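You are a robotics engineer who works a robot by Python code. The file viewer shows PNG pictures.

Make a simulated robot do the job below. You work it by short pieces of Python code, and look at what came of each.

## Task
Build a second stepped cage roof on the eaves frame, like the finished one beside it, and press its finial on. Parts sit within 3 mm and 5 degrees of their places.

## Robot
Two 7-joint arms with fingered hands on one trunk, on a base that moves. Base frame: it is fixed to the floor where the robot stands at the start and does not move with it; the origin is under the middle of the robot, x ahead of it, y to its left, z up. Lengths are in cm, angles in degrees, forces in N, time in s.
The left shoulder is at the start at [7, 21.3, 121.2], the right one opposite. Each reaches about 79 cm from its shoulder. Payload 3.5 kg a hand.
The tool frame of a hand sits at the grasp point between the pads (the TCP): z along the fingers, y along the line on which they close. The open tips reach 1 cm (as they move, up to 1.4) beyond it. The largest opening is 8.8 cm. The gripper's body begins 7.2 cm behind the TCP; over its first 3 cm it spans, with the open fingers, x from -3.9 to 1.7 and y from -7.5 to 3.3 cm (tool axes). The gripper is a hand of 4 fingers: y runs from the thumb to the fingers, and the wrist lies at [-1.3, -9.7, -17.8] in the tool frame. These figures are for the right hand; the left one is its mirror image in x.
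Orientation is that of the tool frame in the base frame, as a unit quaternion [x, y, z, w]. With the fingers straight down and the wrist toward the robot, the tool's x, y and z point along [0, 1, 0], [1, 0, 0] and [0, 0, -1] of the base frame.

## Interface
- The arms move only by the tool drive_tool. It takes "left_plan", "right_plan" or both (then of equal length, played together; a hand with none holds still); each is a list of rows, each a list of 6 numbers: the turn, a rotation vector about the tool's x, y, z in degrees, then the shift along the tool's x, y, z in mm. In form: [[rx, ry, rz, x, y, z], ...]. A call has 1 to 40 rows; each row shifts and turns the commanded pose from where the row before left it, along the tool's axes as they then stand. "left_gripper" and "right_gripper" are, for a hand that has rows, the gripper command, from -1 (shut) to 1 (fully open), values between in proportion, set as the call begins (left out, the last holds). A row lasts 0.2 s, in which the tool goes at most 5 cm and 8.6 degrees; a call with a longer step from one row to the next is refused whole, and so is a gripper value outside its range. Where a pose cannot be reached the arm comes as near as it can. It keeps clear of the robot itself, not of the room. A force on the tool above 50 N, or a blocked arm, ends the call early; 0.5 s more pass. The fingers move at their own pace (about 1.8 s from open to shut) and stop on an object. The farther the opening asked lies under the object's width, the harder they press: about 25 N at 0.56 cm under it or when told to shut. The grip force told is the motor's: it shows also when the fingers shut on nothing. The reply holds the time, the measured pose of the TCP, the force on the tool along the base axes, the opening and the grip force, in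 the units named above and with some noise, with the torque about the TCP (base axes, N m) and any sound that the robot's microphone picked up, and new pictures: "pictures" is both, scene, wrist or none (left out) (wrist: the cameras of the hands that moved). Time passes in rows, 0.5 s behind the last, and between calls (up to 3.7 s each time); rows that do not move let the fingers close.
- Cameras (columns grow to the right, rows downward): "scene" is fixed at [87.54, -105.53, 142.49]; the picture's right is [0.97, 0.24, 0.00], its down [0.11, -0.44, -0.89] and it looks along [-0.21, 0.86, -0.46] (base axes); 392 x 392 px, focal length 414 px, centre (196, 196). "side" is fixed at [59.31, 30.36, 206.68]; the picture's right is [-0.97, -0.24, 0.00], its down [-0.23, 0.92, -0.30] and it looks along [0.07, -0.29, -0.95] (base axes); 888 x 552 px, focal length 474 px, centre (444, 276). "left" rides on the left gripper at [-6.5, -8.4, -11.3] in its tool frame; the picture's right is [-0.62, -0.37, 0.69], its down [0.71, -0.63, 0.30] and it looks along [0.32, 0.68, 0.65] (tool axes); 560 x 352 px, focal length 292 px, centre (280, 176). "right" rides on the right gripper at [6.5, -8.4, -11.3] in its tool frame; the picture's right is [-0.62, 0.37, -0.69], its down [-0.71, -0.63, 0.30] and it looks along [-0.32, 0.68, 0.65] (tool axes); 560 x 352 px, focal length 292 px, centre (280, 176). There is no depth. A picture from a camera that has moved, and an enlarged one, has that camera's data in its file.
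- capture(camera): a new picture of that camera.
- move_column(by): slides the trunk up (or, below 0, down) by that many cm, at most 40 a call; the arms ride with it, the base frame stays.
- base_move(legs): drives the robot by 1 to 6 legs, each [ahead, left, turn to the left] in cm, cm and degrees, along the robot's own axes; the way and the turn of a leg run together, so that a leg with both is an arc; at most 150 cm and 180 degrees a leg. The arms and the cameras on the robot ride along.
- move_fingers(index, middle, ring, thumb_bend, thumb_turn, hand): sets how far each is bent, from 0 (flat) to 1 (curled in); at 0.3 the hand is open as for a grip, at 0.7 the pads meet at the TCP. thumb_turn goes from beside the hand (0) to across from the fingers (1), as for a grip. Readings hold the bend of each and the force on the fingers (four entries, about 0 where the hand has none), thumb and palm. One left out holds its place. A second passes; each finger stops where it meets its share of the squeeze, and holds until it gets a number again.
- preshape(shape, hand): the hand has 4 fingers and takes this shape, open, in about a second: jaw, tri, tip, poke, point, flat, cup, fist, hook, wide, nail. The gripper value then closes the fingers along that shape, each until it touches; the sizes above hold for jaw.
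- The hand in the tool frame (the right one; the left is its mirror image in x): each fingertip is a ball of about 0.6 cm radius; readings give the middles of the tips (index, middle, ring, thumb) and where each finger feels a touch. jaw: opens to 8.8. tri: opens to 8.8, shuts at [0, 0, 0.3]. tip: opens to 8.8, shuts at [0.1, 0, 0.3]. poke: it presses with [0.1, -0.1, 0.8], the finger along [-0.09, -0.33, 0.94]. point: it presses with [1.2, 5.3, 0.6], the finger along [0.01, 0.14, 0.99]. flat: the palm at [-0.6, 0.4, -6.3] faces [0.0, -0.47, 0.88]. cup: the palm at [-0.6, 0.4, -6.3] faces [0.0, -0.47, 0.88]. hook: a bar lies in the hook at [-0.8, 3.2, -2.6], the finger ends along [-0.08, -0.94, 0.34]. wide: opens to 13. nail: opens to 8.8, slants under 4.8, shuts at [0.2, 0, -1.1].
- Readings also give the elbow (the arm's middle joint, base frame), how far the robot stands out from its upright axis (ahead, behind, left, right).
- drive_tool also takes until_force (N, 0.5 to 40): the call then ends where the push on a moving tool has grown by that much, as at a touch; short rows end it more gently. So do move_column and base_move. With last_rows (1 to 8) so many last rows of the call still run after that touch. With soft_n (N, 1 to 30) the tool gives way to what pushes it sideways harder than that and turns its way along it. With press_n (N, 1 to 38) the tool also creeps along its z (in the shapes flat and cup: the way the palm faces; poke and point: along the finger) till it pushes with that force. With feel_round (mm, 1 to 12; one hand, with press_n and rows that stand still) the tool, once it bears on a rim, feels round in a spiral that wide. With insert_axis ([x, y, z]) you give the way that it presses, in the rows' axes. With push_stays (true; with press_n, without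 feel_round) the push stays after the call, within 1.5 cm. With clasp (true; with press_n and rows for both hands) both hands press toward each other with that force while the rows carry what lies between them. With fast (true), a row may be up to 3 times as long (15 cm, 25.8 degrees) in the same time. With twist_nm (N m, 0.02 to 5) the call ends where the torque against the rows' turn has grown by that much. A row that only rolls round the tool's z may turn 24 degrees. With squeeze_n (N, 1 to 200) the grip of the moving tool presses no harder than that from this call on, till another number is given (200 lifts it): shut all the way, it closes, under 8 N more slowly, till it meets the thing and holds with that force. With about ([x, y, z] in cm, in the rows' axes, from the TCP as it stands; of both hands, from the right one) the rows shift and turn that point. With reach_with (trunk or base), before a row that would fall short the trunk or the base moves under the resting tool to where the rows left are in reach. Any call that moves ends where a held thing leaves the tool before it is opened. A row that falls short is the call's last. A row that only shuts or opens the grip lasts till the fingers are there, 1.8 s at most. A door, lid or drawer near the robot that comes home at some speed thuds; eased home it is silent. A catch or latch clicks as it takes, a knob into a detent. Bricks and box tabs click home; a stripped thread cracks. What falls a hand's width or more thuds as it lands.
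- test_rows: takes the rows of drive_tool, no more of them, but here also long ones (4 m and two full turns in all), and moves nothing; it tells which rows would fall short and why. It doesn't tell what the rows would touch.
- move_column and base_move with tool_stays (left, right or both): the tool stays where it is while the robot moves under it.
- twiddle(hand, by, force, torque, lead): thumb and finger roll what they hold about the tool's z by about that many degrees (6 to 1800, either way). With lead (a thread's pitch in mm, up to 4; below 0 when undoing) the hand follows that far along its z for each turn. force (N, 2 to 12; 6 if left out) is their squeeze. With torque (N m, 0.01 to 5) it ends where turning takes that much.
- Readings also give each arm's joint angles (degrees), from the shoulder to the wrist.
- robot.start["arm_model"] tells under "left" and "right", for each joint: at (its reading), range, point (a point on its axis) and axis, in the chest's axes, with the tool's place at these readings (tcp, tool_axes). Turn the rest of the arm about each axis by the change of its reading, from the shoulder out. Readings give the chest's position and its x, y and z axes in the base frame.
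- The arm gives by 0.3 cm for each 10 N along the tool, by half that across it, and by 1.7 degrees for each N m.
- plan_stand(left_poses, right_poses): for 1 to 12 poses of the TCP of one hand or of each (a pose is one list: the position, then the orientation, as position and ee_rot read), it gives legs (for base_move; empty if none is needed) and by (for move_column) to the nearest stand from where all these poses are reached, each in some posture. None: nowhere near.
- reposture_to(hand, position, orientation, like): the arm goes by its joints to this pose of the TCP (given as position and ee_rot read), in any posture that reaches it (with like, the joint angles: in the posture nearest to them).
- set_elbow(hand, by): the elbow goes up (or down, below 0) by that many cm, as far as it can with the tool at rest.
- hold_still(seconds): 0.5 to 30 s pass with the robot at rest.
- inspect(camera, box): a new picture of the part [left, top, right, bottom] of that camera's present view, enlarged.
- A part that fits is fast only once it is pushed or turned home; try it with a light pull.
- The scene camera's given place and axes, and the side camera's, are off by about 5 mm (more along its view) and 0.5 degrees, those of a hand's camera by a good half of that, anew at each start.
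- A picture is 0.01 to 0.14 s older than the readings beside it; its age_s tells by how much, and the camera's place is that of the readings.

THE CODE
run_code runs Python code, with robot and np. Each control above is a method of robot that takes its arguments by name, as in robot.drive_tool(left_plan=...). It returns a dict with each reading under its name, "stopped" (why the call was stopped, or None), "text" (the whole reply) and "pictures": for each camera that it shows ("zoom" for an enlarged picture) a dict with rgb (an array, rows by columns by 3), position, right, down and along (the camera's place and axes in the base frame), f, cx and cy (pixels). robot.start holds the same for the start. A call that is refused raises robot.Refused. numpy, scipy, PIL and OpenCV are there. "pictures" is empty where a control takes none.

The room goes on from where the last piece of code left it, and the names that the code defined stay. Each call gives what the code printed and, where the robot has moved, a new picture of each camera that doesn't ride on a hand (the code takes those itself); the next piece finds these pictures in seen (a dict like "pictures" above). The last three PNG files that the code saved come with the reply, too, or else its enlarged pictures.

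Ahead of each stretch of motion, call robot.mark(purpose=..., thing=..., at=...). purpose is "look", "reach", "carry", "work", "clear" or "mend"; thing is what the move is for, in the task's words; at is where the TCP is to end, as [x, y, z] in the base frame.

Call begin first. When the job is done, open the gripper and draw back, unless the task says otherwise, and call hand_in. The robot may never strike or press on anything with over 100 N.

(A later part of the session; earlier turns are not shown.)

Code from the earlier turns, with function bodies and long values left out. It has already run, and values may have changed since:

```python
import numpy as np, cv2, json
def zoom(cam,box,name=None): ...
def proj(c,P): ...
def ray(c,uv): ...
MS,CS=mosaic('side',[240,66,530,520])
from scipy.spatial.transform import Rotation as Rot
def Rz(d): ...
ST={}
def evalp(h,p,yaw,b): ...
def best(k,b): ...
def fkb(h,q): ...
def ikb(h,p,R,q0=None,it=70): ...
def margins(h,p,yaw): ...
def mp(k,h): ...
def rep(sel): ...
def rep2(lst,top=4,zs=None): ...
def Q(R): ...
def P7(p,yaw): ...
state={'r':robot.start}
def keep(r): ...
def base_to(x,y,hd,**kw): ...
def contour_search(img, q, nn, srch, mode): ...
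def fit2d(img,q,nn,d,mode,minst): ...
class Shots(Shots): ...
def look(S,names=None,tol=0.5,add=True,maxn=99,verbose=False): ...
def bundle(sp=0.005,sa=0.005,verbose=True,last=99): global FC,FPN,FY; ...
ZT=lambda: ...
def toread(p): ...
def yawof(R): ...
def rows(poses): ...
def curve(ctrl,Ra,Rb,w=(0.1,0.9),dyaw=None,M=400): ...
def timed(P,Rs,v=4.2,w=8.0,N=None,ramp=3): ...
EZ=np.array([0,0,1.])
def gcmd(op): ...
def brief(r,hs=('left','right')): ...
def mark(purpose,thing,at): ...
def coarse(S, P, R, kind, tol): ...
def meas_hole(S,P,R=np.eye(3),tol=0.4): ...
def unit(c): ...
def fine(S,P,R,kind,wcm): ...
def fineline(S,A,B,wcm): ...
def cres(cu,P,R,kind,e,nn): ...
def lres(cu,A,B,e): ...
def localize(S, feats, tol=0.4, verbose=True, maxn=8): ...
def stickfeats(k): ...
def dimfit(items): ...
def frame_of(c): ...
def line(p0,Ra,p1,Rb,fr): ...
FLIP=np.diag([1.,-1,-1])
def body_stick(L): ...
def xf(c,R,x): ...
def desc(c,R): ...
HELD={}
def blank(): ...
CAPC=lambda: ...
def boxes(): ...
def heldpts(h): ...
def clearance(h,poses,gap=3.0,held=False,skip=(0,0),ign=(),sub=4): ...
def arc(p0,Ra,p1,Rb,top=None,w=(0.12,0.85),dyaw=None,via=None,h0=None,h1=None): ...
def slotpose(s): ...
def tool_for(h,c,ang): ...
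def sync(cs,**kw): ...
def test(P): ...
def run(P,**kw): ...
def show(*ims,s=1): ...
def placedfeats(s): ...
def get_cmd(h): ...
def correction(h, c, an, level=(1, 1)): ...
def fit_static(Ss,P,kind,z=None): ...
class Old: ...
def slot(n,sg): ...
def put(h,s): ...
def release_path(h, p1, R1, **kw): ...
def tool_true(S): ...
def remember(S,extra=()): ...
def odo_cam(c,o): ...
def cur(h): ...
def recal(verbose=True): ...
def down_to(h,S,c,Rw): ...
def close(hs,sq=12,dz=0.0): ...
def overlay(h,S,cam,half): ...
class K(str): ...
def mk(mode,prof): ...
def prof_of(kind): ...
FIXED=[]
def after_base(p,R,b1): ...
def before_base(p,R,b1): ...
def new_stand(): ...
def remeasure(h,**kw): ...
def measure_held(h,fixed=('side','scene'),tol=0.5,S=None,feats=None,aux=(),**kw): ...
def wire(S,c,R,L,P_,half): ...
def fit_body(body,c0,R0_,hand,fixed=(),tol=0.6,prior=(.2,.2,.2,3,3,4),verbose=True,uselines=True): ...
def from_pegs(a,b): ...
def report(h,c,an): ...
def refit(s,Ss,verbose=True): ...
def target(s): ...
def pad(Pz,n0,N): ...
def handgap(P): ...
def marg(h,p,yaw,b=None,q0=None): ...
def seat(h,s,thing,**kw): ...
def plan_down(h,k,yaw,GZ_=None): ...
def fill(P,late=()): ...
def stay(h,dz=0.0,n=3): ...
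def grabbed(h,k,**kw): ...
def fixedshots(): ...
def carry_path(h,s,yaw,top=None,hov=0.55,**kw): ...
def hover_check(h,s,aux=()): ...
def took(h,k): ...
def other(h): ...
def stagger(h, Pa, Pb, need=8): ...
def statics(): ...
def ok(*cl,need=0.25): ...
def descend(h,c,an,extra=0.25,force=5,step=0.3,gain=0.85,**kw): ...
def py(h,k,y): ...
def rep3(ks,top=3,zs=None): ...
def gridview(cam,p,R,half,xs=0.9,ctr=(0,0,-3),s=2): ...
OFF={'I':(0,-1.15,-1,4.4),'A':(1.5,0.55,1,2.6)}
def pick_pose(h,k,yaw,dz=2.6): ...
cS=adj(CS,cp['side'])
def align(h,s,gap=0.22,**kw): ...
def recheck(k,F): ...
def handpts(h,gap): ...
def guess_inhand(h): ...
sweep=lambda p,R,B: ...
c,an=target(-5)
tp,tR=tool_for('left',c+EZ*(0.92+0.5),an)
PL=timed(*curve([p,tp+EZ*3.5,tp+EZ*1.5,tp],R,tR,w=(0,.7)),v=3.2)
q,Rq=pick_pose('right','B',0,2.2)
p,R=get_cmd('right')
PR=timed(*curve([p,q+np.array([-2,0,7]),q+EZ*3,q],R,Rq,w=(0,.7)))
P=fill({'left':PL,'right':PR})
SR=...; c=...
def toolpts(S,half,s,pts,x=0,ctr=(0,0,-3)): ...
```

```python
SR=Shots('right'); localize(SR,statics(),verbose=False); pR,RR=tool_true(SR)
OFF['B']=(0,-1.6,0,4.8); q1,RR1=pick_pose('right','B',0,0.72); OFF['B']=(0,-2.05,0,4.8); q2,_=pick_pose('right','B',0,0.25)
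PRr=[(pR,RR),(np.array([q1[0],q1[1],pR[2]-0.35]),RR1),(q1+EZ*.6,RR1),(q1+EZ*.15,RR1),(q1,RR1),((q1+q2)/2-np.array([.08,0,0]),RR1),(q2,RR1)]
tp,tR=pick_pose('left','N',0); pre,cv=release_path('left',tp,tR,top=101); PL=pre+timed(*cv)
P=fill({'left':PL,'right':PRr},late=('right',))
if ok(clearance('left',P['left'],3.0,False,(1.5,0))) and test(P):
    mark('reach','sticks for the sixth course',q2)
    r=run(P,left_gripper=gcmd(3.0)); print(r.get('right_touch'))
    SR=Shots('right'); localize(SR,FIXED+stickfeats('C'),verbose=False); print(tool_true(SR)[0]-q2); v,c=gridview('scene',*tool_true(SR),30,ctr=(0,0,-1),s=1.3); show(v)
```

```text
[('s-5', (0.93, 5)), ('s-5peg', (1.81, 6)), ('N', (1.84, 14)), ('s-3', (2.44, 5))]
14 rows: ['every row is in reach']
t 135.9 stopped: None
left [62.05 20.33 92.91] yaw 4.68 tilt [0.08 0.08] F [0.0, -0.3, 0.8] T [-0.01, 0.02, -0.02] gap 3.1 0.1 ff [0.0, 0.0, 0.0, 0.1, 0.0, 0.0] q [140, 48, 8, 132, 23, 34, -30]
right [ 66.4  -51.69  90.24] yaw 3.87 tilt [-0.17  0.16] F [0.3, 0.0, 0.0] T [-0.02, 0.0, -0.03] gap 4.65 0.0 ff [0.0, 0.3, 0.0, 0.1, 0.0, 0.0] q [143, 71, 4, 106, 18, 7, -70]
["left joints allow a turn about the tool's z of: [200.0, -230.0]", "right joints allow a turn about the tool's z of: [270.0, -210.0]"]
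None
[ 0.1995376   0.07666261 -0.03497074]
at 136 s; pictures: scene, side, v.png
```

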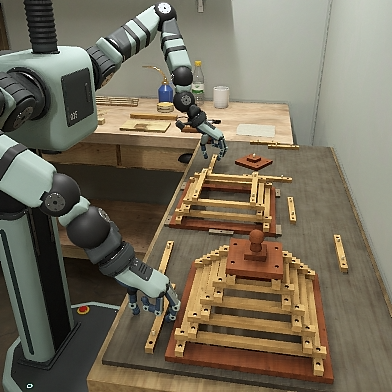

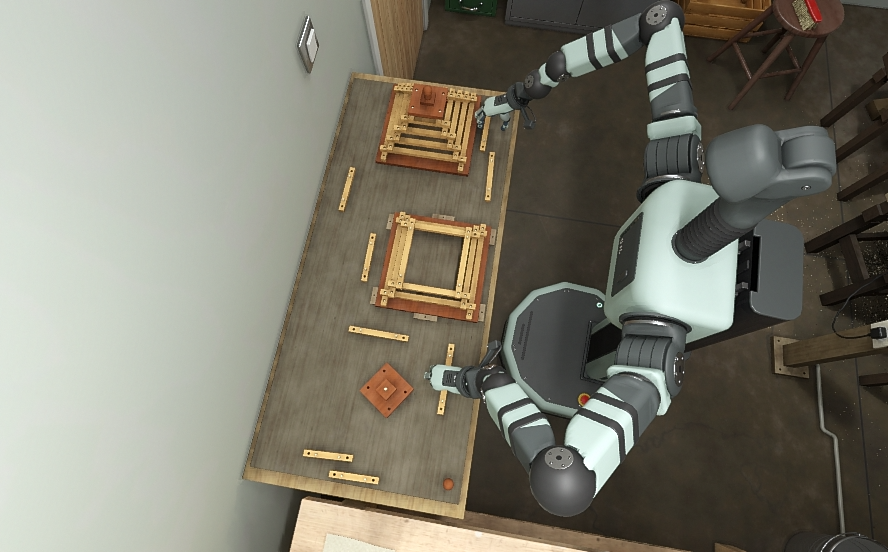

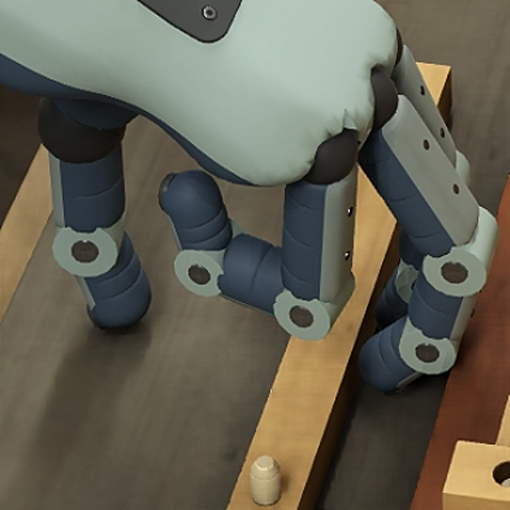

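```python
p,R=cur('right'); PR=[(p,R)]+[(p+R[:,1]*f+EZ*0.04,R) for f in(0,.15,.35,.5,.5,.5,.5)]
P=fill({'right':PR,'left':plan_down('left','N',0)})
if ok(clearance('left',P['left'],3.0,ign=('mat',))) and test(P):
    mark('reach','sticks for the sixth course',P['left'][-1][0])
    r=run(P,right_gripper=-1,squeeze_n=18); ST['B']['c']=ST['B']['c']-R[:,1]*1.4
    grabbed('right','B'); show(HELD['right']['S'].base)
```

```text
left N static 5 dp [ 0.2  -0.06 -0.01 -0.04  0.09 -0.06] to go [-0.09 -0.   -2.75]
[('N', (0.78, 3)), ('Npeg', (2.98, 7)), ('cap', (4.13, 4)), ('capboss', (7.24, 7))]
7 rows: ['every row is in reach']
t 137.8 stopped: None
right [ 66.79 -51.42  90.45] yaw 3.87 tilt [-0.17  0.16] F [0.8, -0.5, 0.6] T [-0.03, 0.0, 0.0] gap 0.93 0.5 ff [0.5, 1.5, 0.0, 0.0, 1.8, 0.0] q [141, 70, 5, 105, 18, 7, -69]
left [62.06 20.16 90.2 ] yaw 4.68 tilt [ 0.25 -0.07] F [-1.1, 1.1, 8.0] T [0.0, 0.2, -0.01] gap 2.64 0.0 ff [0.8, 0.1, 0.0, 0.0, 7.7, 0.0] q [133, 49, 9, 130, 19, 37, -33]
["left joints allow a turn about the tool's z of: [210.0, -10.0]", "right joints allow a turn about the tool's z of: [150.0, -210.0]"]
  right tips [[0.65, 1.02, 0.3], [-0.79, 0.94, 0.45], [-2.12, -0.62, -4.66], [0.03, -1.44, 0.33]] touch [[0.62, 0.56, 0.33], [-0.78, 0.55, 0.42], None, [0.02, -0.91, 0.34]]
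  fit rih+ rih- rip+ sih+ sip+ sch- scp- | lines 20 static 4 med 0.84 sd [0.004 0.006 0.005 0.057 0.242 0.025] dp [0.03 0.03 0.04 0.15 0.1  0.26]
  right B c [ 66.662 -51.709  90.067] yaw 93.54 pitch 0.04 roll 0.22 | in hand [-0.09 -0.19  0.35] [ 0.4 -0.1  0.4]
at 138 s; pictures: scene, side, v.png
```

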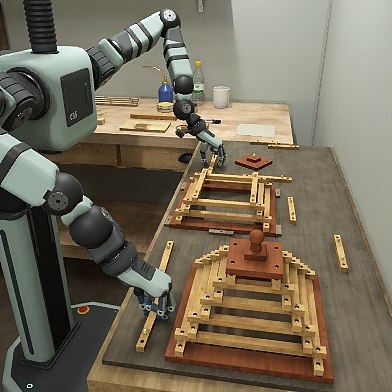

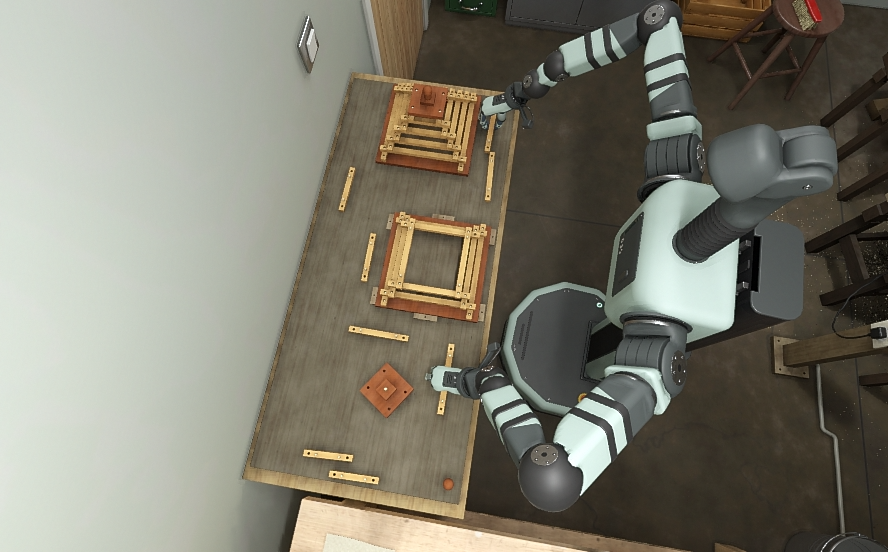

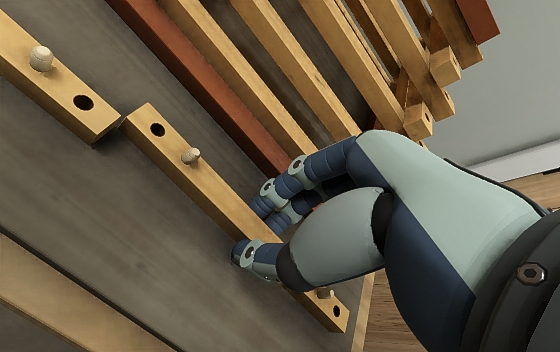

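```python
F=fixedshots(); refit(5,F); refit(-5,F)
PR=carry_path('right',-6,95,top=104,w=(0.25,0.88)); PR=[PR[0]]*3+PR
P=fill({'right':PR,'left':stay('left',0.3,3)})
if ok(clearance('right',P['right'],1.0,True,(1.5,0))) and test(P):
    mark('carry','first stick of the sixth course (left hand grips the next one)',PR[-1][0])
    r=run(P,left_gripper=-1,squeeze_n=18); print(r['right_fingertips'])
    grabbed('left','N'); e=hover_check('right',-6)
blank()
```

```text
s5 sih+ sih- sip+ sip- sch- scp+ scp- moved [-0.04 -0.    0.   -0.    0.01  0.24] | off ideal [-0.04 -0.14 -0.  ] -0.14 res 1.1
  s-5 sih+ sih- sip+ sip- sch- scp+ scp- moved [-0.    0.03 -0.   -0.   -0.01 -0.02] | off ideal [-0.08 -0.05 -0.  ] -0.27 res 0.9
[('s-5peg', (0.55, 22)), ('s5peg', (0.55, 22)), ('C', (0.75, 5)), ('s-5', (1.47, 22))]
22 rows: ['every row is in reach']
t 143.4 stopped: None
right [ 72.48 -13.25  99.03] yaw 94.69 tilt [-0.24  0.22] F [1.5, -0.9, -0.4] T [0.0, -0.02, -0.02] gap 0.69 17.5 ff [5.7, 10.8, 0.1, 0.1, 16.3, 0.0] q [117, 16, 36, 82, 2, -43, -91]
left [62.01 20.21 90.19] yaw 4.27 tilt [-0.16 -0.01] F [-0.5, -1.5, 2.2] T [-0.02, -0.05, -0.05] gap 0.69 17.9 ff [12.2, 7.0, 0.0, 0.0, 17.6, 0.0] q [133, 49, 9, 130, 19, 37, -34]
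["left joints allow a turn about the tool's z of: [200.0, -10.0]", "right joints allow a turn about the tool's z of: [160.0, -160.0]"]
[[0.66, 0.65, 0.26], [-0.53, 0.91, 0.29], [-2.16, -0.38, -5.54], [-0.35, -1.3, 0.26]]
  left tips [[-0.64, 0.94, 0.46], [0.86, 1.09, 0.35], [2.11, -0.42, -5.45], [0.11, -1.24, 0.26]] touch [[-0.61, 0.59, 0.41], [0.91, 0.6, 0.28], None, [0.12, -0.83, 0.15]]
  fit leh+ leh- lep- sih+ sih- sip+ sip- sch+ sch- scp- | lines 31 static 2 med 0.62 sd [0.003 0.004 0.008 0.068 0.205 0.022] dp [ 0.06 -0.04  0.03 -0.13 -0.04  0.07]
  left N c [61.969 20.25  90.092] yaw 92.15 pitch -0.00 roll 1.39 | in hand [ 0.12 -0.12  0.23] [ 1.2 -0.   2.2]
  fit rih+ rip- sih+ sch+ scp+ | lines 8 static 6 med 1.04 sd [0.005 0.008 0.012 0.611 0.118 0.058] dp [ 0.09  0.1  -0.07 -0.12  0.1  -0.03]
  right B c [ 72.838 -14.538  98.558] yaw -173.27 pitch 3.90 roll 2.51 | in hand [-0.32 -1.12  0.63] [ 2.8  3.7 -2.1]
  s5 sih+ sih- sip+ sch- scp+ scp- rih- moved [-0.   -0.   -0.    0.   -0.01  0.01] | off ideal [-0.04 -0.14 -0.  ] -0.14 res 1.7
  s-5 sih+ sip+ sip- sch+ sch- scp+ rih+ rih- rip+ moved [ 0.    0.   -0.01 -0.   -0.02 -0.02] | off ideal [-0.08 -0.05 -0.01] -0.28 res 2.1
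  ends (along,across,up): [[0.36, -0.82, 0.8], [0.41, -1.42, 1.78]]
at 143 s; pictures: scene, side, v.png
```

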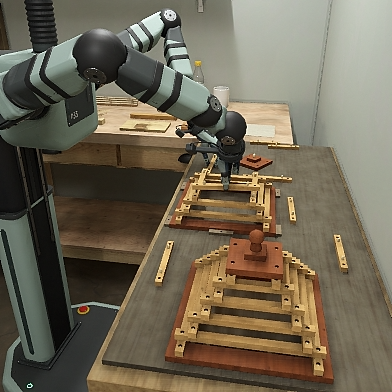

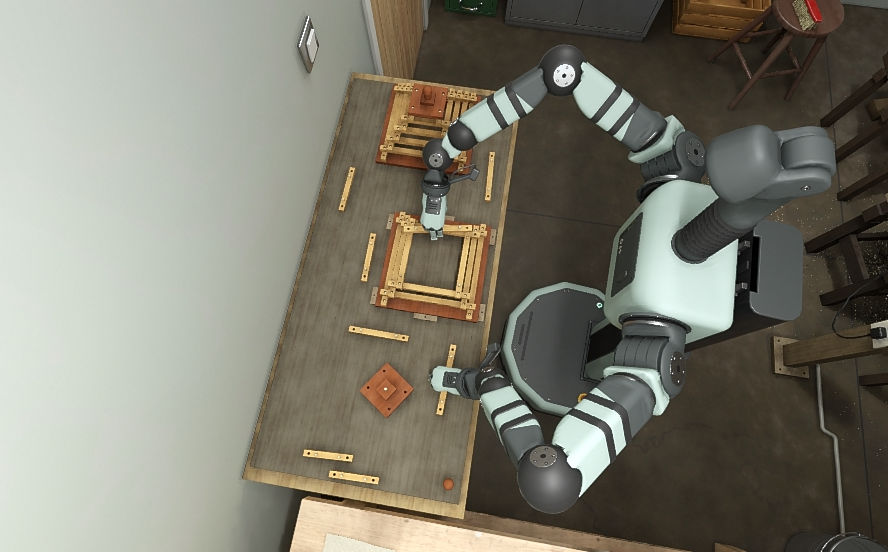

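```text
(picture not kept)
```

```python
print(state['r']['right_touch'])
def remeasure(h,aux=(),base=None):
    H=HELD[h]; p0=(H['p'] if base is None else base).copy(); R0h=H['R'].copy(); S=Shots(h); t=state['r'].get(h+'_touch') or []; t=[np.array(v) for v in t[:3] if v is not None]
    tips=np.array(state['r'][h+'_fingertips']); g=np.degrees(np.arctan((tips[0,1]-tips[1,1])/(tips[0,0]-tips[1,0])))
    y0=np.degrees(Rot.from_matrix(R0h@FLIP).as_rotvec()[2])
    for i,y in enumerate([None,g,y0-6,y0+6,y0-12,y0+12]):
        H['p']=p0.copy(); H['R']=R0h if y is None else Rz(y)@FLIP
        try: c,R=measure_held(h,tol=0.7,S=S,aux=aux,prior=(.2,.2,.2,3,3,4))
        except TypeError: continue
        ends={n[1] for cam,n in H['body']['seen']}
        if np.abs(H['p']-p0).max()<0.4 and H['body']['med']<0.95 and len(H['body']['seen'])>=6 and len(ends)==2: return c,R
    print('NO GOOD FIT')
HELD['right']['R']=Rz(-11)@FLIP
remeasure('right',base=np.array([-0.15,-0.25,0.35])); c,an=target(-6); e=report('right',c,an); show(HELD['right']['S'].base,zoom('scene',[190,150,270,230])['rgb'])
```

```text
[[0.57, 0.45, 0.19], [-0.56, 0.59, 0.31], None, [-0.18, -0.95, 0.12]]
  fit rih+ rih- rip+ sih+ sih- sip- sch+ sch- scp+ scp- | lines 32 static 5 med 0.78 sd [0.003 0.003 0.003 0.172 0.053 0.018] dp [ 0.08  0.11 -0.07 -0.12  0.11 -0.04]
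  right B c [ 72.679 -13.601  98.875] yaw -165.69 pitch 1.39 roll 1.88 | in hand [-0.24 -0.17  0.32] [ 2.2  1.1 -9.6]
  ends (along,across,up): [[0.19, 1.07, 1.43], [0.41, -1.42, 1.78]]
at 143 s; pictures: v.png
```

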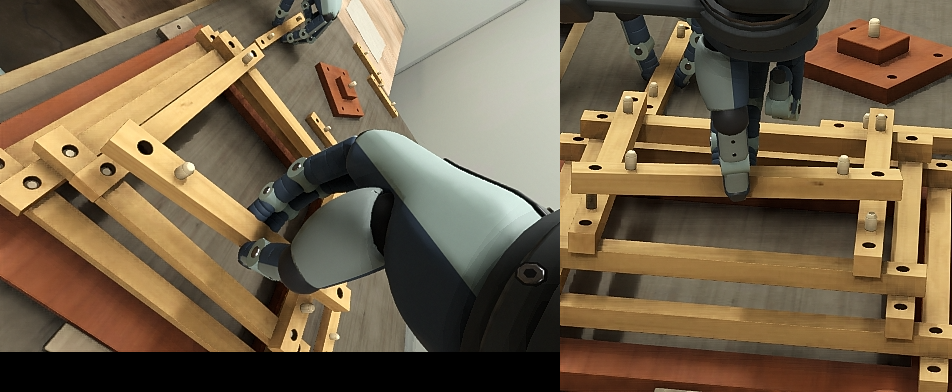

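```python
def align(h,s,gap=0.22,**kw):
    c,an=target(s); p,R,p1,R1=correction(h,c+EZ*(0.92+gap),an,level=(0,1)); big=np.degrees(Rot.from_matrix(R.T@R1).magnitude())>6
    r=run({h:line(p,R,p1,R1,[(.35,.1),(.8,.5),(1,1)] if big else [(.55,.5),(1,1)])},**kw); print(r[h+'_fingertips']); remeasure(h); return report(h,c,an)
e=align('right',-6,0.28); blank()
```

```text
t 144.6 stopped: None
right [ 72.04 -13.13  98.67] yaw 84.95 tilt [1.39 0.4 ] F [-0.1, 0.0, 0.2] T [-0.01, 0.05, -0.01] gap 0.77 17.9 ff [9.1, 7.8, 0.0, 0.0, 16.9, 0.0] q [118, 20, 39, 89, 7, -31, -87]
["right joints allow a turn about the tool's z of: [150.0, -170.0]"]
[[0.63, 0.94, 0.25], [-1.08, 0.62, 0.26], [-2.16, -0.38, -5.54], [0.21, -1.3, 0.28]]
  fit sih+ sih- scp+ | lines 11 static 5 med 1.07 sd [0.006 0.006 0.013 0.637 0.118 0.079] dp [ 0.05  0.14 -0.03 -0.05 -0.   -0.12]
  right B c [ 72.26  -14.166  98.649] yaw -178.62 pitch 7.09 roll 0.93 | in hand [-0.39 -0.89  0.09] [ 1.8  8.4 -6.5]
  fit rih+ rih- rip+ rip- sih+ sih- sip+ sip- sch+ sch- scp+ scp- | lines 33 static 5 med 0.73 sd [0.004 0.003 0.003 0.153 0.047 0.02 ] dp [ 0.06  0.16 -0.04 -0.03 -0.02 -0.1 ]
  right B c [ 71.978 -13.482  98.412] yaw 166.19 pitch -1.28 roll -0.82 | in hand [-0.03 -0.22  0.33] [-0.1 -0.1  8.7]
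  ends (along,across,up): [[-0.75, -2.25, 1.31], [-0.03, 2.24, 0.98]]
at 145 s; pictures: scene, side, v.png
```

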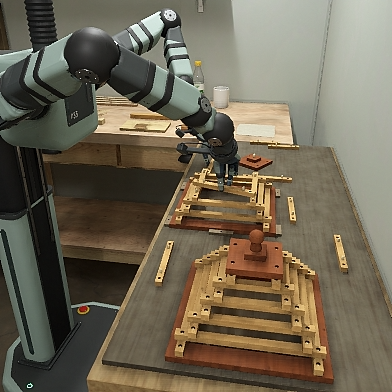

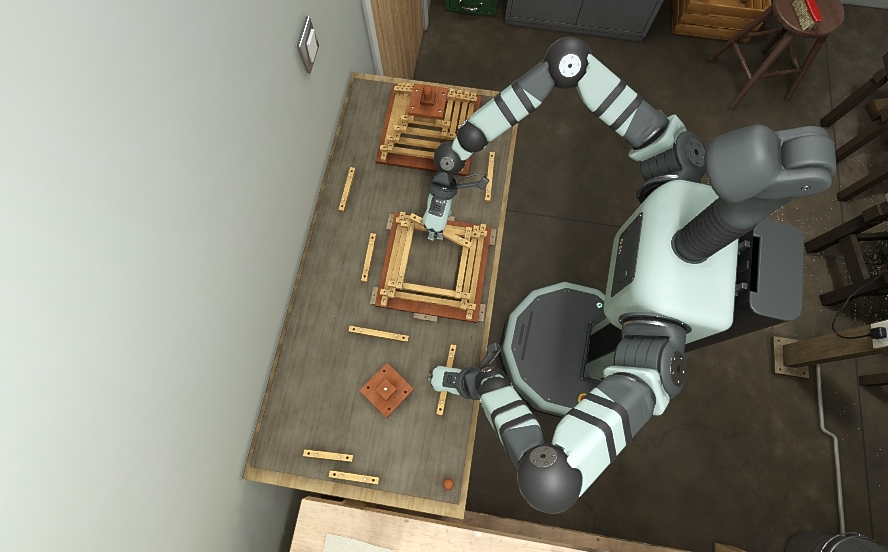

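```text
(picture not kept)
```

```python
c,an=target(-6); p,R,p1,R1=correction('right',c+EZ*(0.92+0.35),an,level=(0,1))
P={'right':line(p,R,p1,R1,[(.12,1),(.4,1),(.7,1),(.92,1),(1,1)])}
print(state['r']['right_bend'])
if ok(clearance('right',P['right'],1,True),need=0.05):
    r=run(P); print(r['right_fingertips'],r['right_bend']); remeasure('right'); e=report('right',c,an)
blank()
```

```text
[0.69, 0.7, 1.0, 0.64, 1.0]
[('s-5peg', (0.27, 3)), ('s5peg', (0.35, 5)), ('s-5', (1.0, 1)), ('s5', (1.26, 5))]
t 146.1 stopped: None
right [ 72.28 -12.9   98.78] yaw 102.97 tilt [-0.04  0.34] F [-0.8, 0.7, -1.0] T [-0.04, 0.0, 0.03] gap 0.64 17.7 ff [6.0, 11.1, 0.0, 0.1, 16.7, 0.0] q [115, 14, 36, 77, 2, -49, -97]
["right joints allow a turn about the tool's z of: [160.0, -160.0]"]
[[0.69, 0.76, 0.16], [-0.35, 0.8, 0.23], [-2.16, -0.38, -5.54], [-0.16, -1.3, 0.28]] [0.7, 0.68, 1.0, 0.64, 1.0]
  fit rih+ rip- sih+ sch+ scp+ | lines 9 static 6 med 1.22 sd [0.005 0.007 0.012 0.725 0.125 0.061] dp [ 0.11  0.09 -0.09  0.01 -0.07 -0.07]
  right B c [ 72.836 -14.873  98.278] yaw -171.58 pitch 4.75 roll 1.80 | in hand [-0.16 -1.76  0.6 ] [1.9 4.9 4.4]
  fit rih+ rih- rip+ sih+ sih- sip+ sip- sch+ sch- scp+ scp- | lines 33 static 6 med 0.74 sd [0.003 0.003 0.003 0.164 0.057 0.018] dp [ 0.1   0.09 -0.09  0.01 -0.06 -0.07]
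  right B c [ 72.465 -13.368  98.547] yaw -159.20 pitch 2.61 roll 0.42 | in hand [-0.13 -0.2   0.34] [ 0.9  2.6 -7.9]
  ends (along,across,up): [[-0.2, 2.11, 0.95], [0.41, -1.96, 1.61]]
at 146 s; pictures: scene, side, v.png
```

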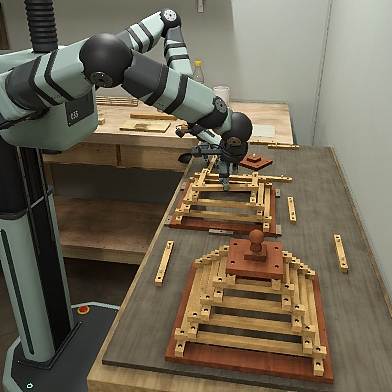

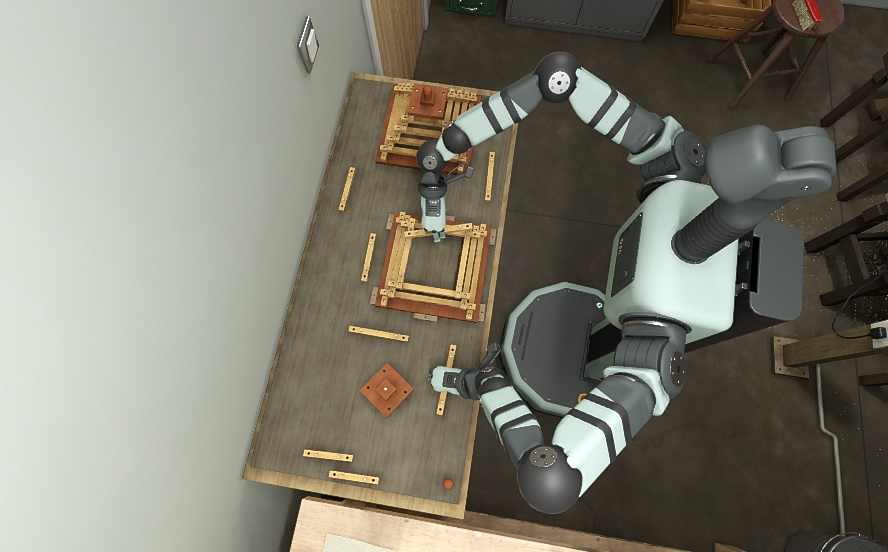

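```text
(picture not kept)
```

```python
H=HELD['right']; H['R']=Rz(0)@FLIP; H['p']=np.array([-0.12,-0.15,0.34]); H['yaw']=95; c,an=target(-6)
p1,R1=tool_for('right',c+EZ*(0.92+0.55),an); p,R=H['tool']
mark('mend','first stick of the sixth course, swinging in the grip',p1)
r=run({'right':line(p,R,p1,R1,[(.3,1),(.75,1),(1,1),(1,1),(1,1)])},right_gripper=gcmd(0.6),squeeze_n=25); print(r['right_fingertips'],r['right_bend'],r.get('right_touch'))
if r.get('right_touch'): remeasure('right'); e=report('right',c,an)
print('left',r['left_fingertips'],r['left_finger forces'],r['left_bend']); blank()
```

```text
t 147.6 stopped: None
right [ 72.21 -13.26  98.89] yaw 94.46 tilt [-0.25  0.45] F [0.1, 0.1, -0.1] T [0.03, -0.03, 0.0] gap 0.78 0.1 ff [1.6, 2.3, 0.0, 0.0, 3.0, 0.1] q [117, 17, 38, 82, 4, -42, -92]
["right joints allow a turn about the tool's z of: [160.0, -160.0]"]
[[0.75, 0.83, 0.16], [-0.47, 0.87, 0.36], [-2.16, -0.38, -5.54], [-0.19, -1.5, 0.24]] [0.7, 0.66, 1.0, 0.66, 1.0] [[0.5, 0.44, 0.2], [-0.32, 0.62, 0.43], None, [-0.12, -1.08, 0.28]]
  fit rih+ rih- rip+ sih+ sih- sip+ sip- sch+ sch- scp+ scp- | lines 32 static 6 med 0.79 sd [0.003 0.003 0.003 0.174 0.036 0.02 ] dp [-0.06  0.24 -0.05 -0.02 -0.12 -0.02]
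  right B c [ 72.401 -13.575  98.599] yaw -166.60 pitch 5.37 roll 0.34 | in hand [-0.16 -0.24  0.4 ] [ 1.2  5.2 -8.9]
  ends (along,across,up): [[-0.1, 1.0, 0.66], [0.14, -1.25, 2.01]]
left [[-0.61, 0.78, 0.33], [0.86, 1.09, 0.35], [2.11, -0.42, -5.45], [0.25, -1.19, 0.28]] [13.7, 6.0, 0.1, 0.0, 18.5, 0.0] [0.68, 0.67, 1.0, 0.65, 1.0]
at 148 s; pictures: scene, side, v.png
```

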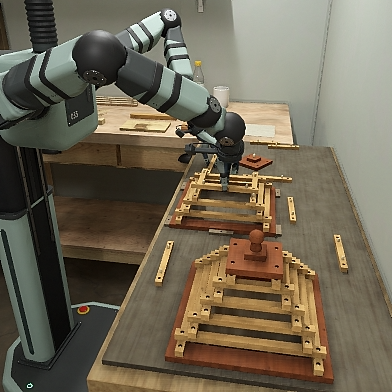

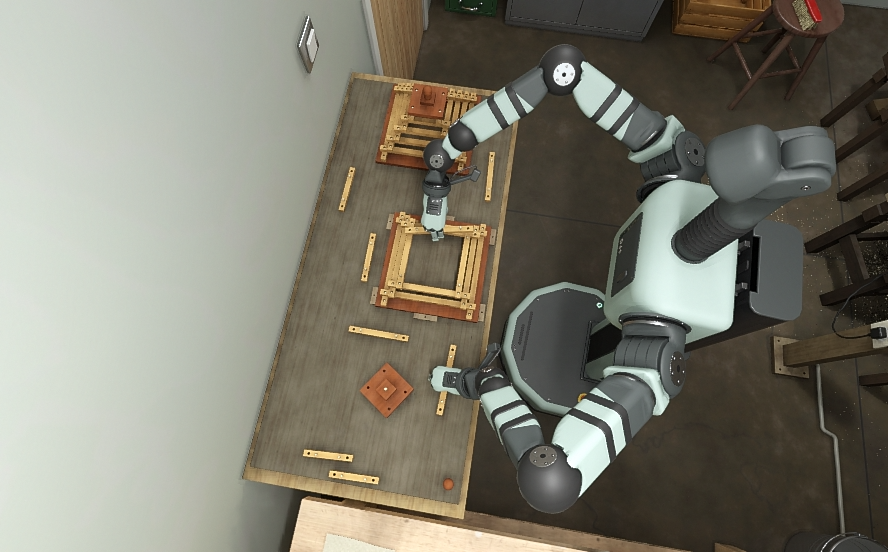

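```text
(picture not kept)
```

```python
c,an=target(-6); p,R,p1,R1=correction('right',c+EZ*(0.92+0.33),an,level=(0,1))
cs,Rs=HELD['right']['world']; _,_,pm,Rm=correction('right',np.array([cs[0],cs[1],c[2]+1.35]),np.degrees(np.arctan2(Rs[1,0],Rs[0,0])),level=(0,1))
P={'right':line(p,R,pm,Rm,[(.5,.5),(1,1)])+line(pm,Rm,p1,R1,[(.35,0),(.8,.5),(1,1)])[1:]}
r=run(P); print(r['right_fingertips'],r['right_bend'],r.get('right_touch'))
if r.get('right_touch'): remeasure('right'); e=report('right',c,an)
blank()
```

```text
t 149.2 stopped: None
right [ 72.22 -13.06  99.  ] yaw 85.67 tilt [4.95 0.51] F [-0.4, -0.6, 0.1] T [0.0, 0.01, -0.04] gap 0.77 8.2 ff [3.9, 5.3, 0.0, 0.0, 9.2, 0.1] q [120, 20, 38, 92, 5, -27, -88]
["right joints allow a turn about the tool's z of: [150.0, -130.0]"]
[[0.7, 0.94, 0.29], [-0.74, 0.88, 0.41], [-2.1, -0.47, -5.54], [-0.24, -1.26, 0.34]] [0.69, 0.67, 1.0, 0.65, 1.0] [[0.63, 0.47, 0.3], [-0.6, 0.47, 0.42], None, [-0.11, -0.79, 0.41]]
  fit rih+ rih- rip+ sih+ sih- sip- sch+ sch- scp+ scp- | lines 33 static 5 med 0.83 sd [0.004 0.003 0.003 0.174 0.024 0.02 ] dp [-0.09  0.16 -0.02 -0.05 -0.04 -0.  ]
  right B c [ 72.405 -13.358  98.638] yaw 177.24 pitch -1.96 roll 1.96 | in hand [-0.23 -0.13  0.38] [ 2.6  3.  -1.6]
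  ends (along,across,up): [[-0.02, -0.8, 1.62], [0.1, 0.98, 1.12]]
at 149 s; pictures: scene, side, v.png
```

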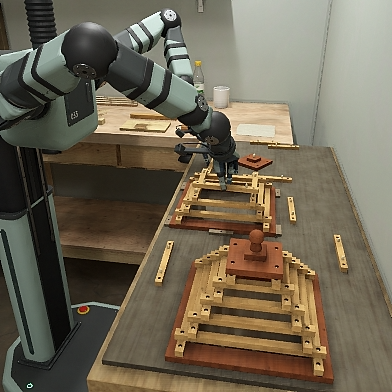

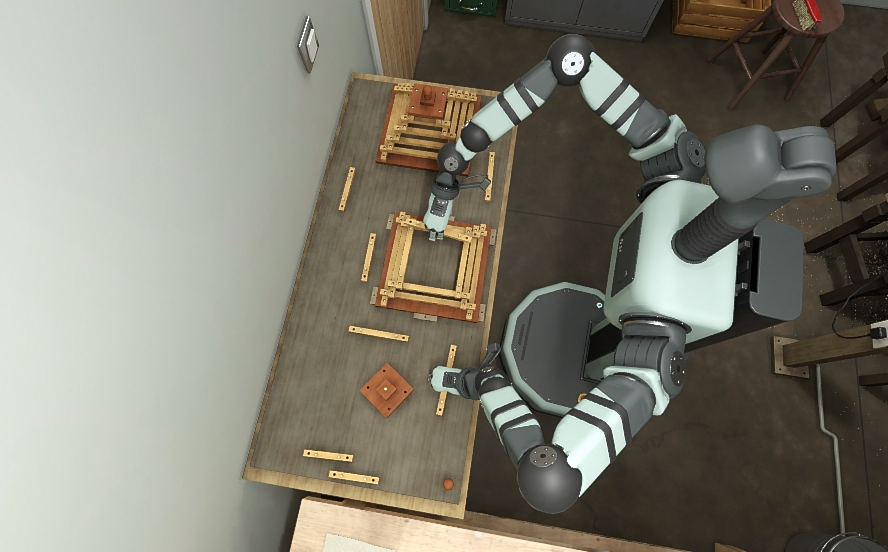

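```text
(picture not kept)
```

```python
for i in range(2):
    r=keep(robot.hold_still(seconds=0.7)); print(r['clock'],r['right_finger_gap'],r['right_grasp_force'],r['right_finger forces'],r['right_fingertips'],r['right_bend']); remeasure('right')
e=report('right',c,an); blank()
```

```text
149.9 0.81 11.0 [3.8, 6.2, 0.1, 0.0, 10.0, 0.0] [[0.74, 0.76, 0.17], [-0.67, 0.85, 0.36], [-2.1, -0.47, -5.54], [-0.24, -1.26, 0.34]] [0.69, 0.67, 1.0, 0.65, 1.0]
  fit rih+ rih- rip+ rip- sih+ sih- sip+ sip- sch+ sch- scp+ scp- | lines 32 static 5 med 0.76 sd [0.003 0.003 0.003 0.174 0.022 0.02 ] dp [-0.09  0.16 -0.03 -0.04 -0.05  0.01]
  right B c [ 72.412 -13.368  98.656] yaw 179.82 pitch -1.25 roll 2.32 | in hand [-0.26 -0.15  0.36] [ 2.8  3.7 -4.1]
150.6 0.69 5.2 [1.9, 3.8, 0.0, 0.0, 5.6, 0.1] [[0.72, 0.81, 0.34], [-0.67, 0.85, 0.36], [-2.1, -0.47, -5.54], [-0.32, -1.4, 0.27]] [0.69, 0.66, 1.0, 0.66, 1.0]
  fit rih+ rih- rip+ rip- sih+ sih- sip+ sip- sch+ sch- scp+ scp- | lines 32 static 5 med 0.76 sd [0.003 0.003 0.003 0.169 0.023 0.019] dp [-0.09  0.16 -0.03 -0.05 -0.05 -0.  ]
  right B c [ 72.442 -13.372  98.613] yaw -177.77 pitch -0.81 roll 3.21 | in hand [-0.29 -0.15  0.4 ] [ 3.6  4.1 -6.6]
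  ends (along,across,up): [[0.07, -0.19, 1.45], [0.09, 0.34, 1.24]]
at 151 s; pictures: scene, side, v.png
```

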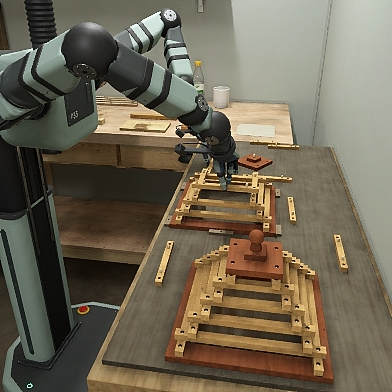

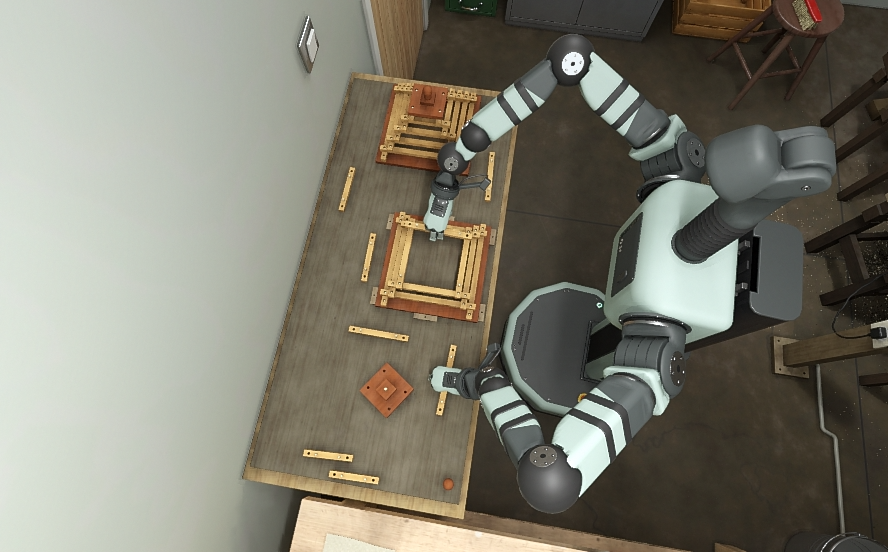

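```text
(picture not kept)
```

```python
c,an=target(-6); mark('work','press the first stick of the sixth course onto its pegs',correction('right',c,an)[2])
r=descend('right',c,an-1.3,force=3,step=0.45); print(r['right_fingertips']); remeasure('right'); e=report('right',c,an); blank()
```

```text
t 152.0 stopped: stopped in row 5 (right hand): the force on the tool changed by as much as was asked; the commanded pose now lies on the row's line, as far along as the tool got
right [ 72.06 -13.07  98.4 ] yaw 86.39 tilt [4.74 1.35] F [-0.3, -0.5, 0.5] T [0.01, 0.01, -0.04] gap 0.71 9.5 ff [3.6, 5.5, 0.1, 0.0, 9.4, 0.1] q [119, 20, 37, 91, 4, -27, -89]
["right joints allow a turn about the tool's z of: [150.0, -130.0]", "stopped in row 5 (right hand): the force on the tool changed by as much as was asked; the commanded pose now lies on the row's line, as far along as the tool got"]
[[0.55, 0.79, 0.21], [-0.74, 0.99, 0.39], [-2.1, -0.47, -5.54], [-0.32, -1.36, 0.28]]
  fit rih+ rih- rip+ rip- sih+ sih- sip+ sip- sch+ sch- scp+ scp- | lines 33 static 5 med 0.73 sd [0.003 0.003 0.003 0.17  0.023 0.019] dp [ 0.07  0.2  -0.02  0.02  0.05  0.01]
  right B c [ 72.434 -13.362  98.169] yaw -177.52 pitch -0.07 roll 1.74 | in hand [-0.33 -0.18  0.34] [ 3.2  4.6 -6.2]
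  ends (along,across,up): [[0.07, -0.15, 0.91], [0.08, 0.32, 0.89]]
at 152 s; pictures: scene, side, v.png
```

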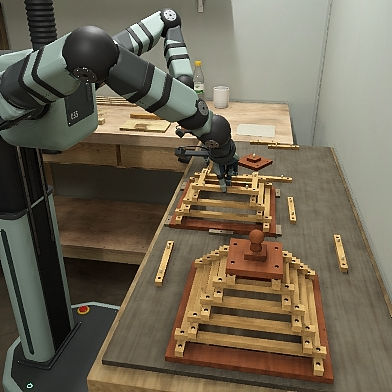

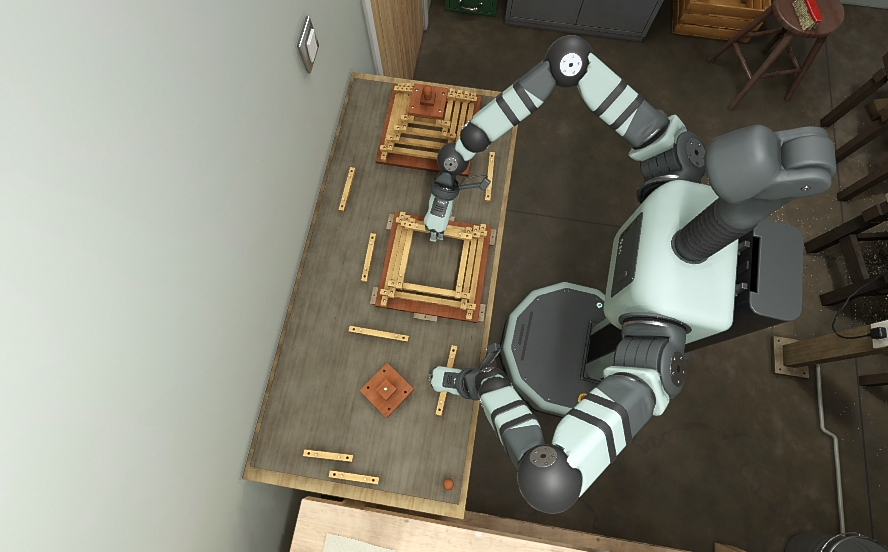

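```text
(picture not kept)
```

```python
r=descend('right',c,an+0.2,force=4,gain=1.15); print(r['right_fingertips']); remeasure('right'); e=report('right',c,an); blank()
```

```text
t 153.3 stopped: stopped in row 4 (right hand): the force on the tool changed by as much as was asked; the commanded pose now lies on the row's line, as far along as the tool got
right [ 72.07 -13.11  98.33] yaw 88.25 tilt [4.61 2.11] F [0.0, 0.2, 0.6] T [0.02, 0.03, 0.02] gap 0.81 4.0 ff [1.9, 3.0, 0.0, 0.1, 4.9, 0.0] q [119, 20, 37, 91, 3, -29, -90]
["right joints allow a turn about the tool's z of: [160.0, -130.0]", "stopped in row 4 (right hand): the force on the tool changed by as much as was asked; the commanded pose now lies on the row's line, as far along as the tool got"]
[[0.71, 0.8, 0.34], [-0.74, 0.99, 0.39], [-2.15, -0.35, -5.49], [-0.4, -1.39, 0.31]]
  fit rih+ rih- rip+ sih+ sih- sip+ sip- sch+ sch- scp+ scp- | lines 34 static 5 med 0.75 sd [0.003 0.003 0.003 0.173 0.024 0.02 ] dp [ 0.05  0.1  -0.1  -0.03 -0.09  0.08]
  right B c [ 72.377 -13.519  98.368] yaw -179.18 pitch 0.50 roll 0.27 | in hand [-0.35 -0.18  0.01] [ 2.3  5.1 -2.6]
  ends (along,across,up): [[-0.01, -0.51, 1.04], [0.02, 0.38, 1.16]]
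at 153 s; pictures: scene, side, v.png
```

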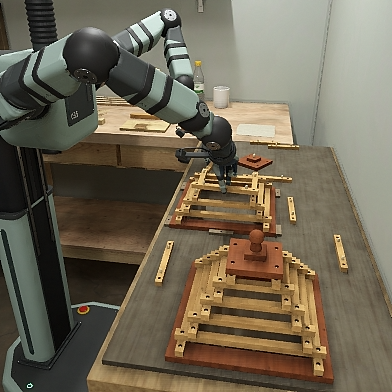

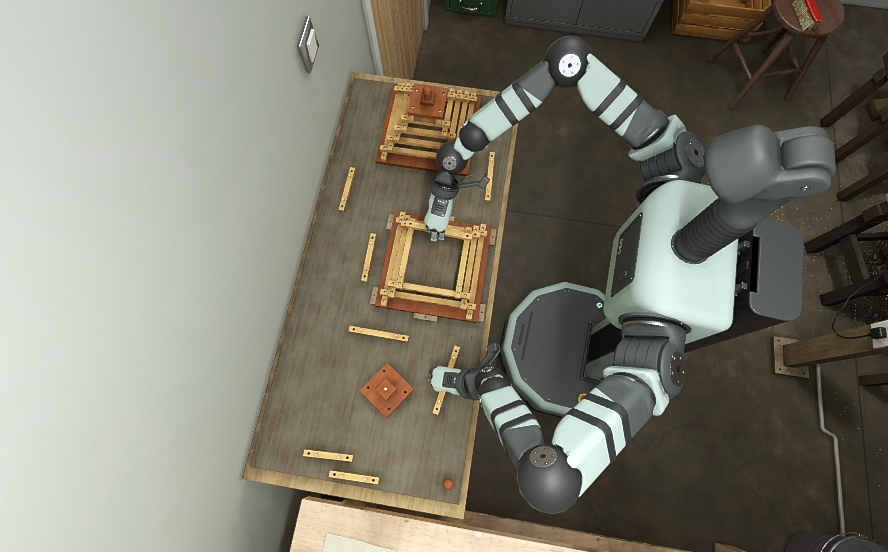

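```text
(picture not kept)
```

```python
b=state['r']['right_bend']; print(b,state['r']['left_bend'],state['r']['left_fingertips'],state['r']['left_finger forces'])
r=keep(robot.move_fingers(hand='right',index=b[0]+0.005,middle=b[1]+0.015,thumb_bend=b[3]+0.015)); brief(r,['right']); print(r['right_fingertips'],r['right_bend'],r.get('right_touch'))
if r.get('right_touch'): remeasure('right'); e=report('right',c,an)
print(r['left_fingertips'],r['left_finger forces']); blank()
```

```text
[0.69, 0.67, 1.0, 0.66, 1.0] [0.69, 0.66, 1.0, 0.65, 1.0] [[-0.83, 0.72, 0.27], [0.76, 0.99, 0.45], [2.11, -0.42, -5.45], [0.25, -1.25, 0.23]] [9.2, 7.8, 0.1, 0.0, 17.0, 0.1]
t 154.2 stopped: None
right [ 71.96 -13.03  98.43] yaw 88.25 tilt [4.38 2.46] F [-0.5, -0.2, 1.3] T [-0.02, -0.01, 0.01] gap 0.72 10.6 ff [6.9, 3.4, 0.0, 0.1, 10.5, 0.0] q [119, 21, 37, 91, 2, -29, -90]
[[0.23, 1.42, 0.54], [-1.13, 0.89, 0.38], [-2.15, -0.35, -5.49], [0.4, -0.8, 0.18]] [0.58, 0.67, 1.0, 0.68, 1.0] [[0.35, 1.15, 0.35], [-1.0, 0.62, 0.17], None, [0.26, -0.45, 0.25]]
  fit rih+ rih- rip+ rip- sih+ sih- sip+ sip- sch+ sch- scp+ scp- | lines 31 static 5 med 0.91 sd [0.003 0.003 0.004 0.196 0.052 0.024] dp [ 0.03  0.04 -0.03  0.02 -0.03 -0.05]
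  right B c [ 72.193 -13.017  98.322] yaw 154.83 pitch -6.86 roll 4.90 | in hand [-0.17  0.3   0.13] [ 9.7 -1.9 23.3]
  fit rih+ rip+ rip- sih+ sih- sip+ sip- sch+ scp+ scp- | lines 22 static 5 med 0.82 sd [0.003 0.003 0.004 0.282 0.137 0.037] dp [ 0.03  0.05 -0.04  0.04 -0.05  0.02]
  right B c [ 72.192 -13.018  98.325] yaw 154.82 pitch -6.84 roll 4.06 | in hand [-0.18  0.31  0.13] [ 8.9 -2.2 23.3]
  fit rih+ sih+ sih- | lines 6 static 5 med 1.19 sd [0.006 0.011 0.027 0.74  0.192 0.077] dp [ 0.02  0.05  0.19  0.13 -0.03  0.08]
  right B c [ 72.38  -14.69   97.401] yaw -177.41 pitch 4.17 roll -0.33 | in hand [-0.29 -1.57  0.84] [ 2.3  8.6 -4.2]
  fit rih+ rih- rip+ rip- sih+ sih- sip+ sip- sch+ sch- scp+ scp- | lines 31 static 5 med 0.76 sd [0.003 0.003 0.004 0.172 0.055 0.026] dp [ 0.04  0.04 -0.04  0.03 -0.06 -0.  ]
  right B c [ 72.193 -13.018  98.322] yaw 154.82 pitch -6.83 roll 4.71 | in hand [-0.18  0.31  0.14] [ 9.5 -2.  23.3]
  fit sih+ sih- | lines 3 static 5 med 1.09 sd [0.025 0.166 0.395 1.019 2.697 1.168] dp [ 0.02  0.02 -0.07 -0.   -0.04 -0.04]
  right B c [ 72.479 -15.172  96.246] yaw -175.37 pitch -0.62 roll -0.99 | in hand [-0.39 -1.91  2.16] [ 1.3  4.  -6.4]
  fit rih+ rip+ rip- sih+ sih- sip+ sip- sch+ scp+ scp- | lines 29 static 6 med 0.86 sd [0.003 0.003 0.005 0.231 0.09  0.033] dp [ 0.03  0.05 -0.03  0.05 -0.05  0.03]
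  right B c [ 72.192 -13.017  98.327] yaw 154.83 pitch -6.87 roll 4.03 | in hand [-0.18  0.3   0.12] [ 8.9 -2.2 23.3]
NO GOOD FIT
  ends (along,across,up): [[-1.12, -3.08, 1.92], [0.84, 3.97, 0.2]]
[[-0.83, 0.72, 0.27], [0.76, 0.99, 0.45], [2.11, -0.42, -5.45], [0.25, -1.26, 0.2]] [9.7, 7.4, 0.1, 0.1, 17.1, 0.1]
at 154 s; pictures: scene, side, v.png
```

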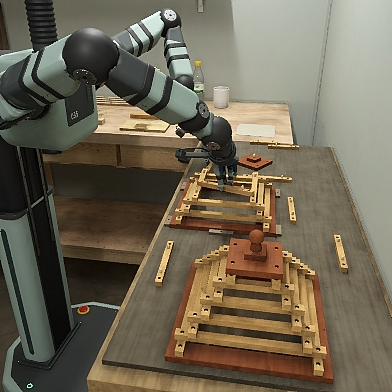

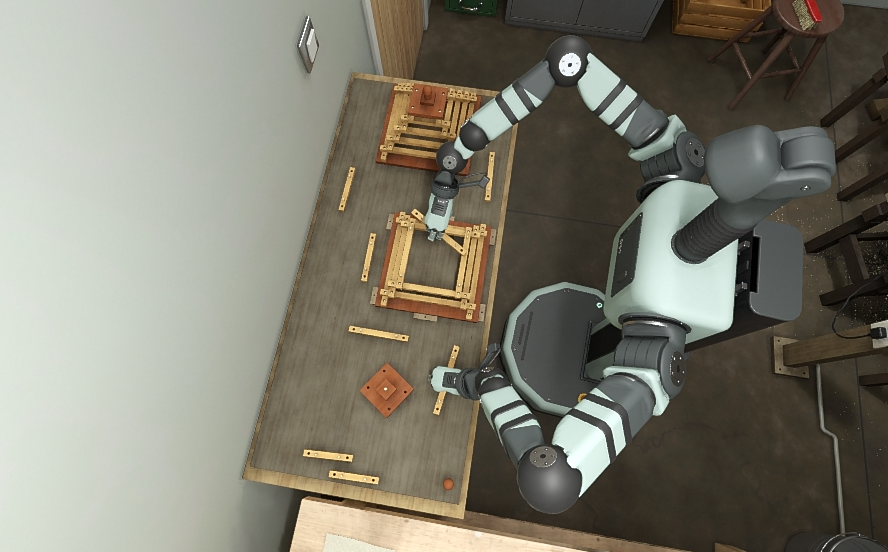

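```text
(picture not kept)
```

```python
H=HELD['right']; H['p']=np.array([-0.18,0.3,0.13]); H['R']=Rot.from_rotvec(np.radians([9.5,-2,23.3])).as_matrix()@FLIP
measure_held('right',tol=0.4)
cs,Rs=H['world']; c,an=target(-6)
p,R,pm,Rm=correction('right',np.array([cs[0],cs[1],c[2]+1.75]),np.degrees(np.arctan2(Rs[1,0],Rs[0,0])),level=(1,1)); _,_,p1,R1=correction('right',c+EZ*(0.92+0.5),an,level=(1,1))
P={'right':line(p,R,pm,Rm,[(.45,.55),(1,1)])+line(pm,Rm,p1,R1,[(.15,0),(.4,0),(.65,.2),(.88,.6),(1,1)])[1:]}
print(yawof(R1),np.degrees(R1[:2,2]))
if ok(clearance('right',P['right'],1,True,(0.3,0)),need=0.05) and test(P):
    r=run(P); print(r['right_fingertips'],r['right_bend'],r.get('right_touch'))
    if r.get('right_touch'): remeasure('right'); e=report('right',c,an)
blank()
```

```text
fit rih+ rih- rip+ rip- sih+ sih- sip+ sip- sch+ sch- scp+ scp- | lines 31 static 5 med 0.86 sd [0.003 0.003 0.003 0.175 0.086 0.033] dp [ 0.04  0.04 -0.03  0.04 -0.06 -0.01]
  right B c [ 72.193 -13.018  98.321] yaw 154.82 pitch -6.84 roll 4.91 | in hand [-0.17  0.3   0.13] [ 9.7 -2.  23.3]
117.71438776923667 [-4.51611048  8.69905603]
[('s5peg', (0.5, 7)), ('s-5peg', (0.5, 7)), ('s-5', (0.85, 1)), ('s5', (1.42, 7))]
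7 rows: ['every row is in reach']
t 156.1 stopped: None
right [ 72.35 -13.64  98.76] yaw 117.61 tilt [-4.55  8.4 ] F [0.2, 0.4, 0.2] T [0.0, 0.01, 0.01] gap 0.72 10.3 ff [7.2, 3.2, 0.1, 0.0, 10.6, 0.1] q [107, 14, 37, 63, -10, -68, -102]
["right joints allow a turn about the tool's z of: [190.0, -60.0]"]
[[0.23, 1.42, 0.54], [-1.13, 0.89, 0.38], [-2.15, -0.35, -5.49], [0.44, -0.75, 0.21]] [0.58, 0.67, 1.0, 0.68, 0.99] [[0.33, 1.26, 0.32], [-0.82, 0.45, 0.23], None, [0.31, -0.38, 0.44]]
  fit rih+ rip+ rip- sih+ sih- sip+ sip- sch+ sch- scp+ scp- | lines 33 static 4 med 0.83 sd [0.004 0.003 0.003 0.187 0.026 0.022] dp [-0.01  0.19 -0.17 -0.   -0.04 -0.03]
  right B c [ 72.399 -13.42   98.675] yaw -177.52 pitch 0.04 roll 0.40 | in hand [-0.13  0.32  0.13] [ 9.8 -2.2 25.2]
  ends (along,across,up): [[0.03, -0.21, 1.4], [0.04, 0.26, 1.41]]
at 156 s; pictures: scene, side, v.png
```

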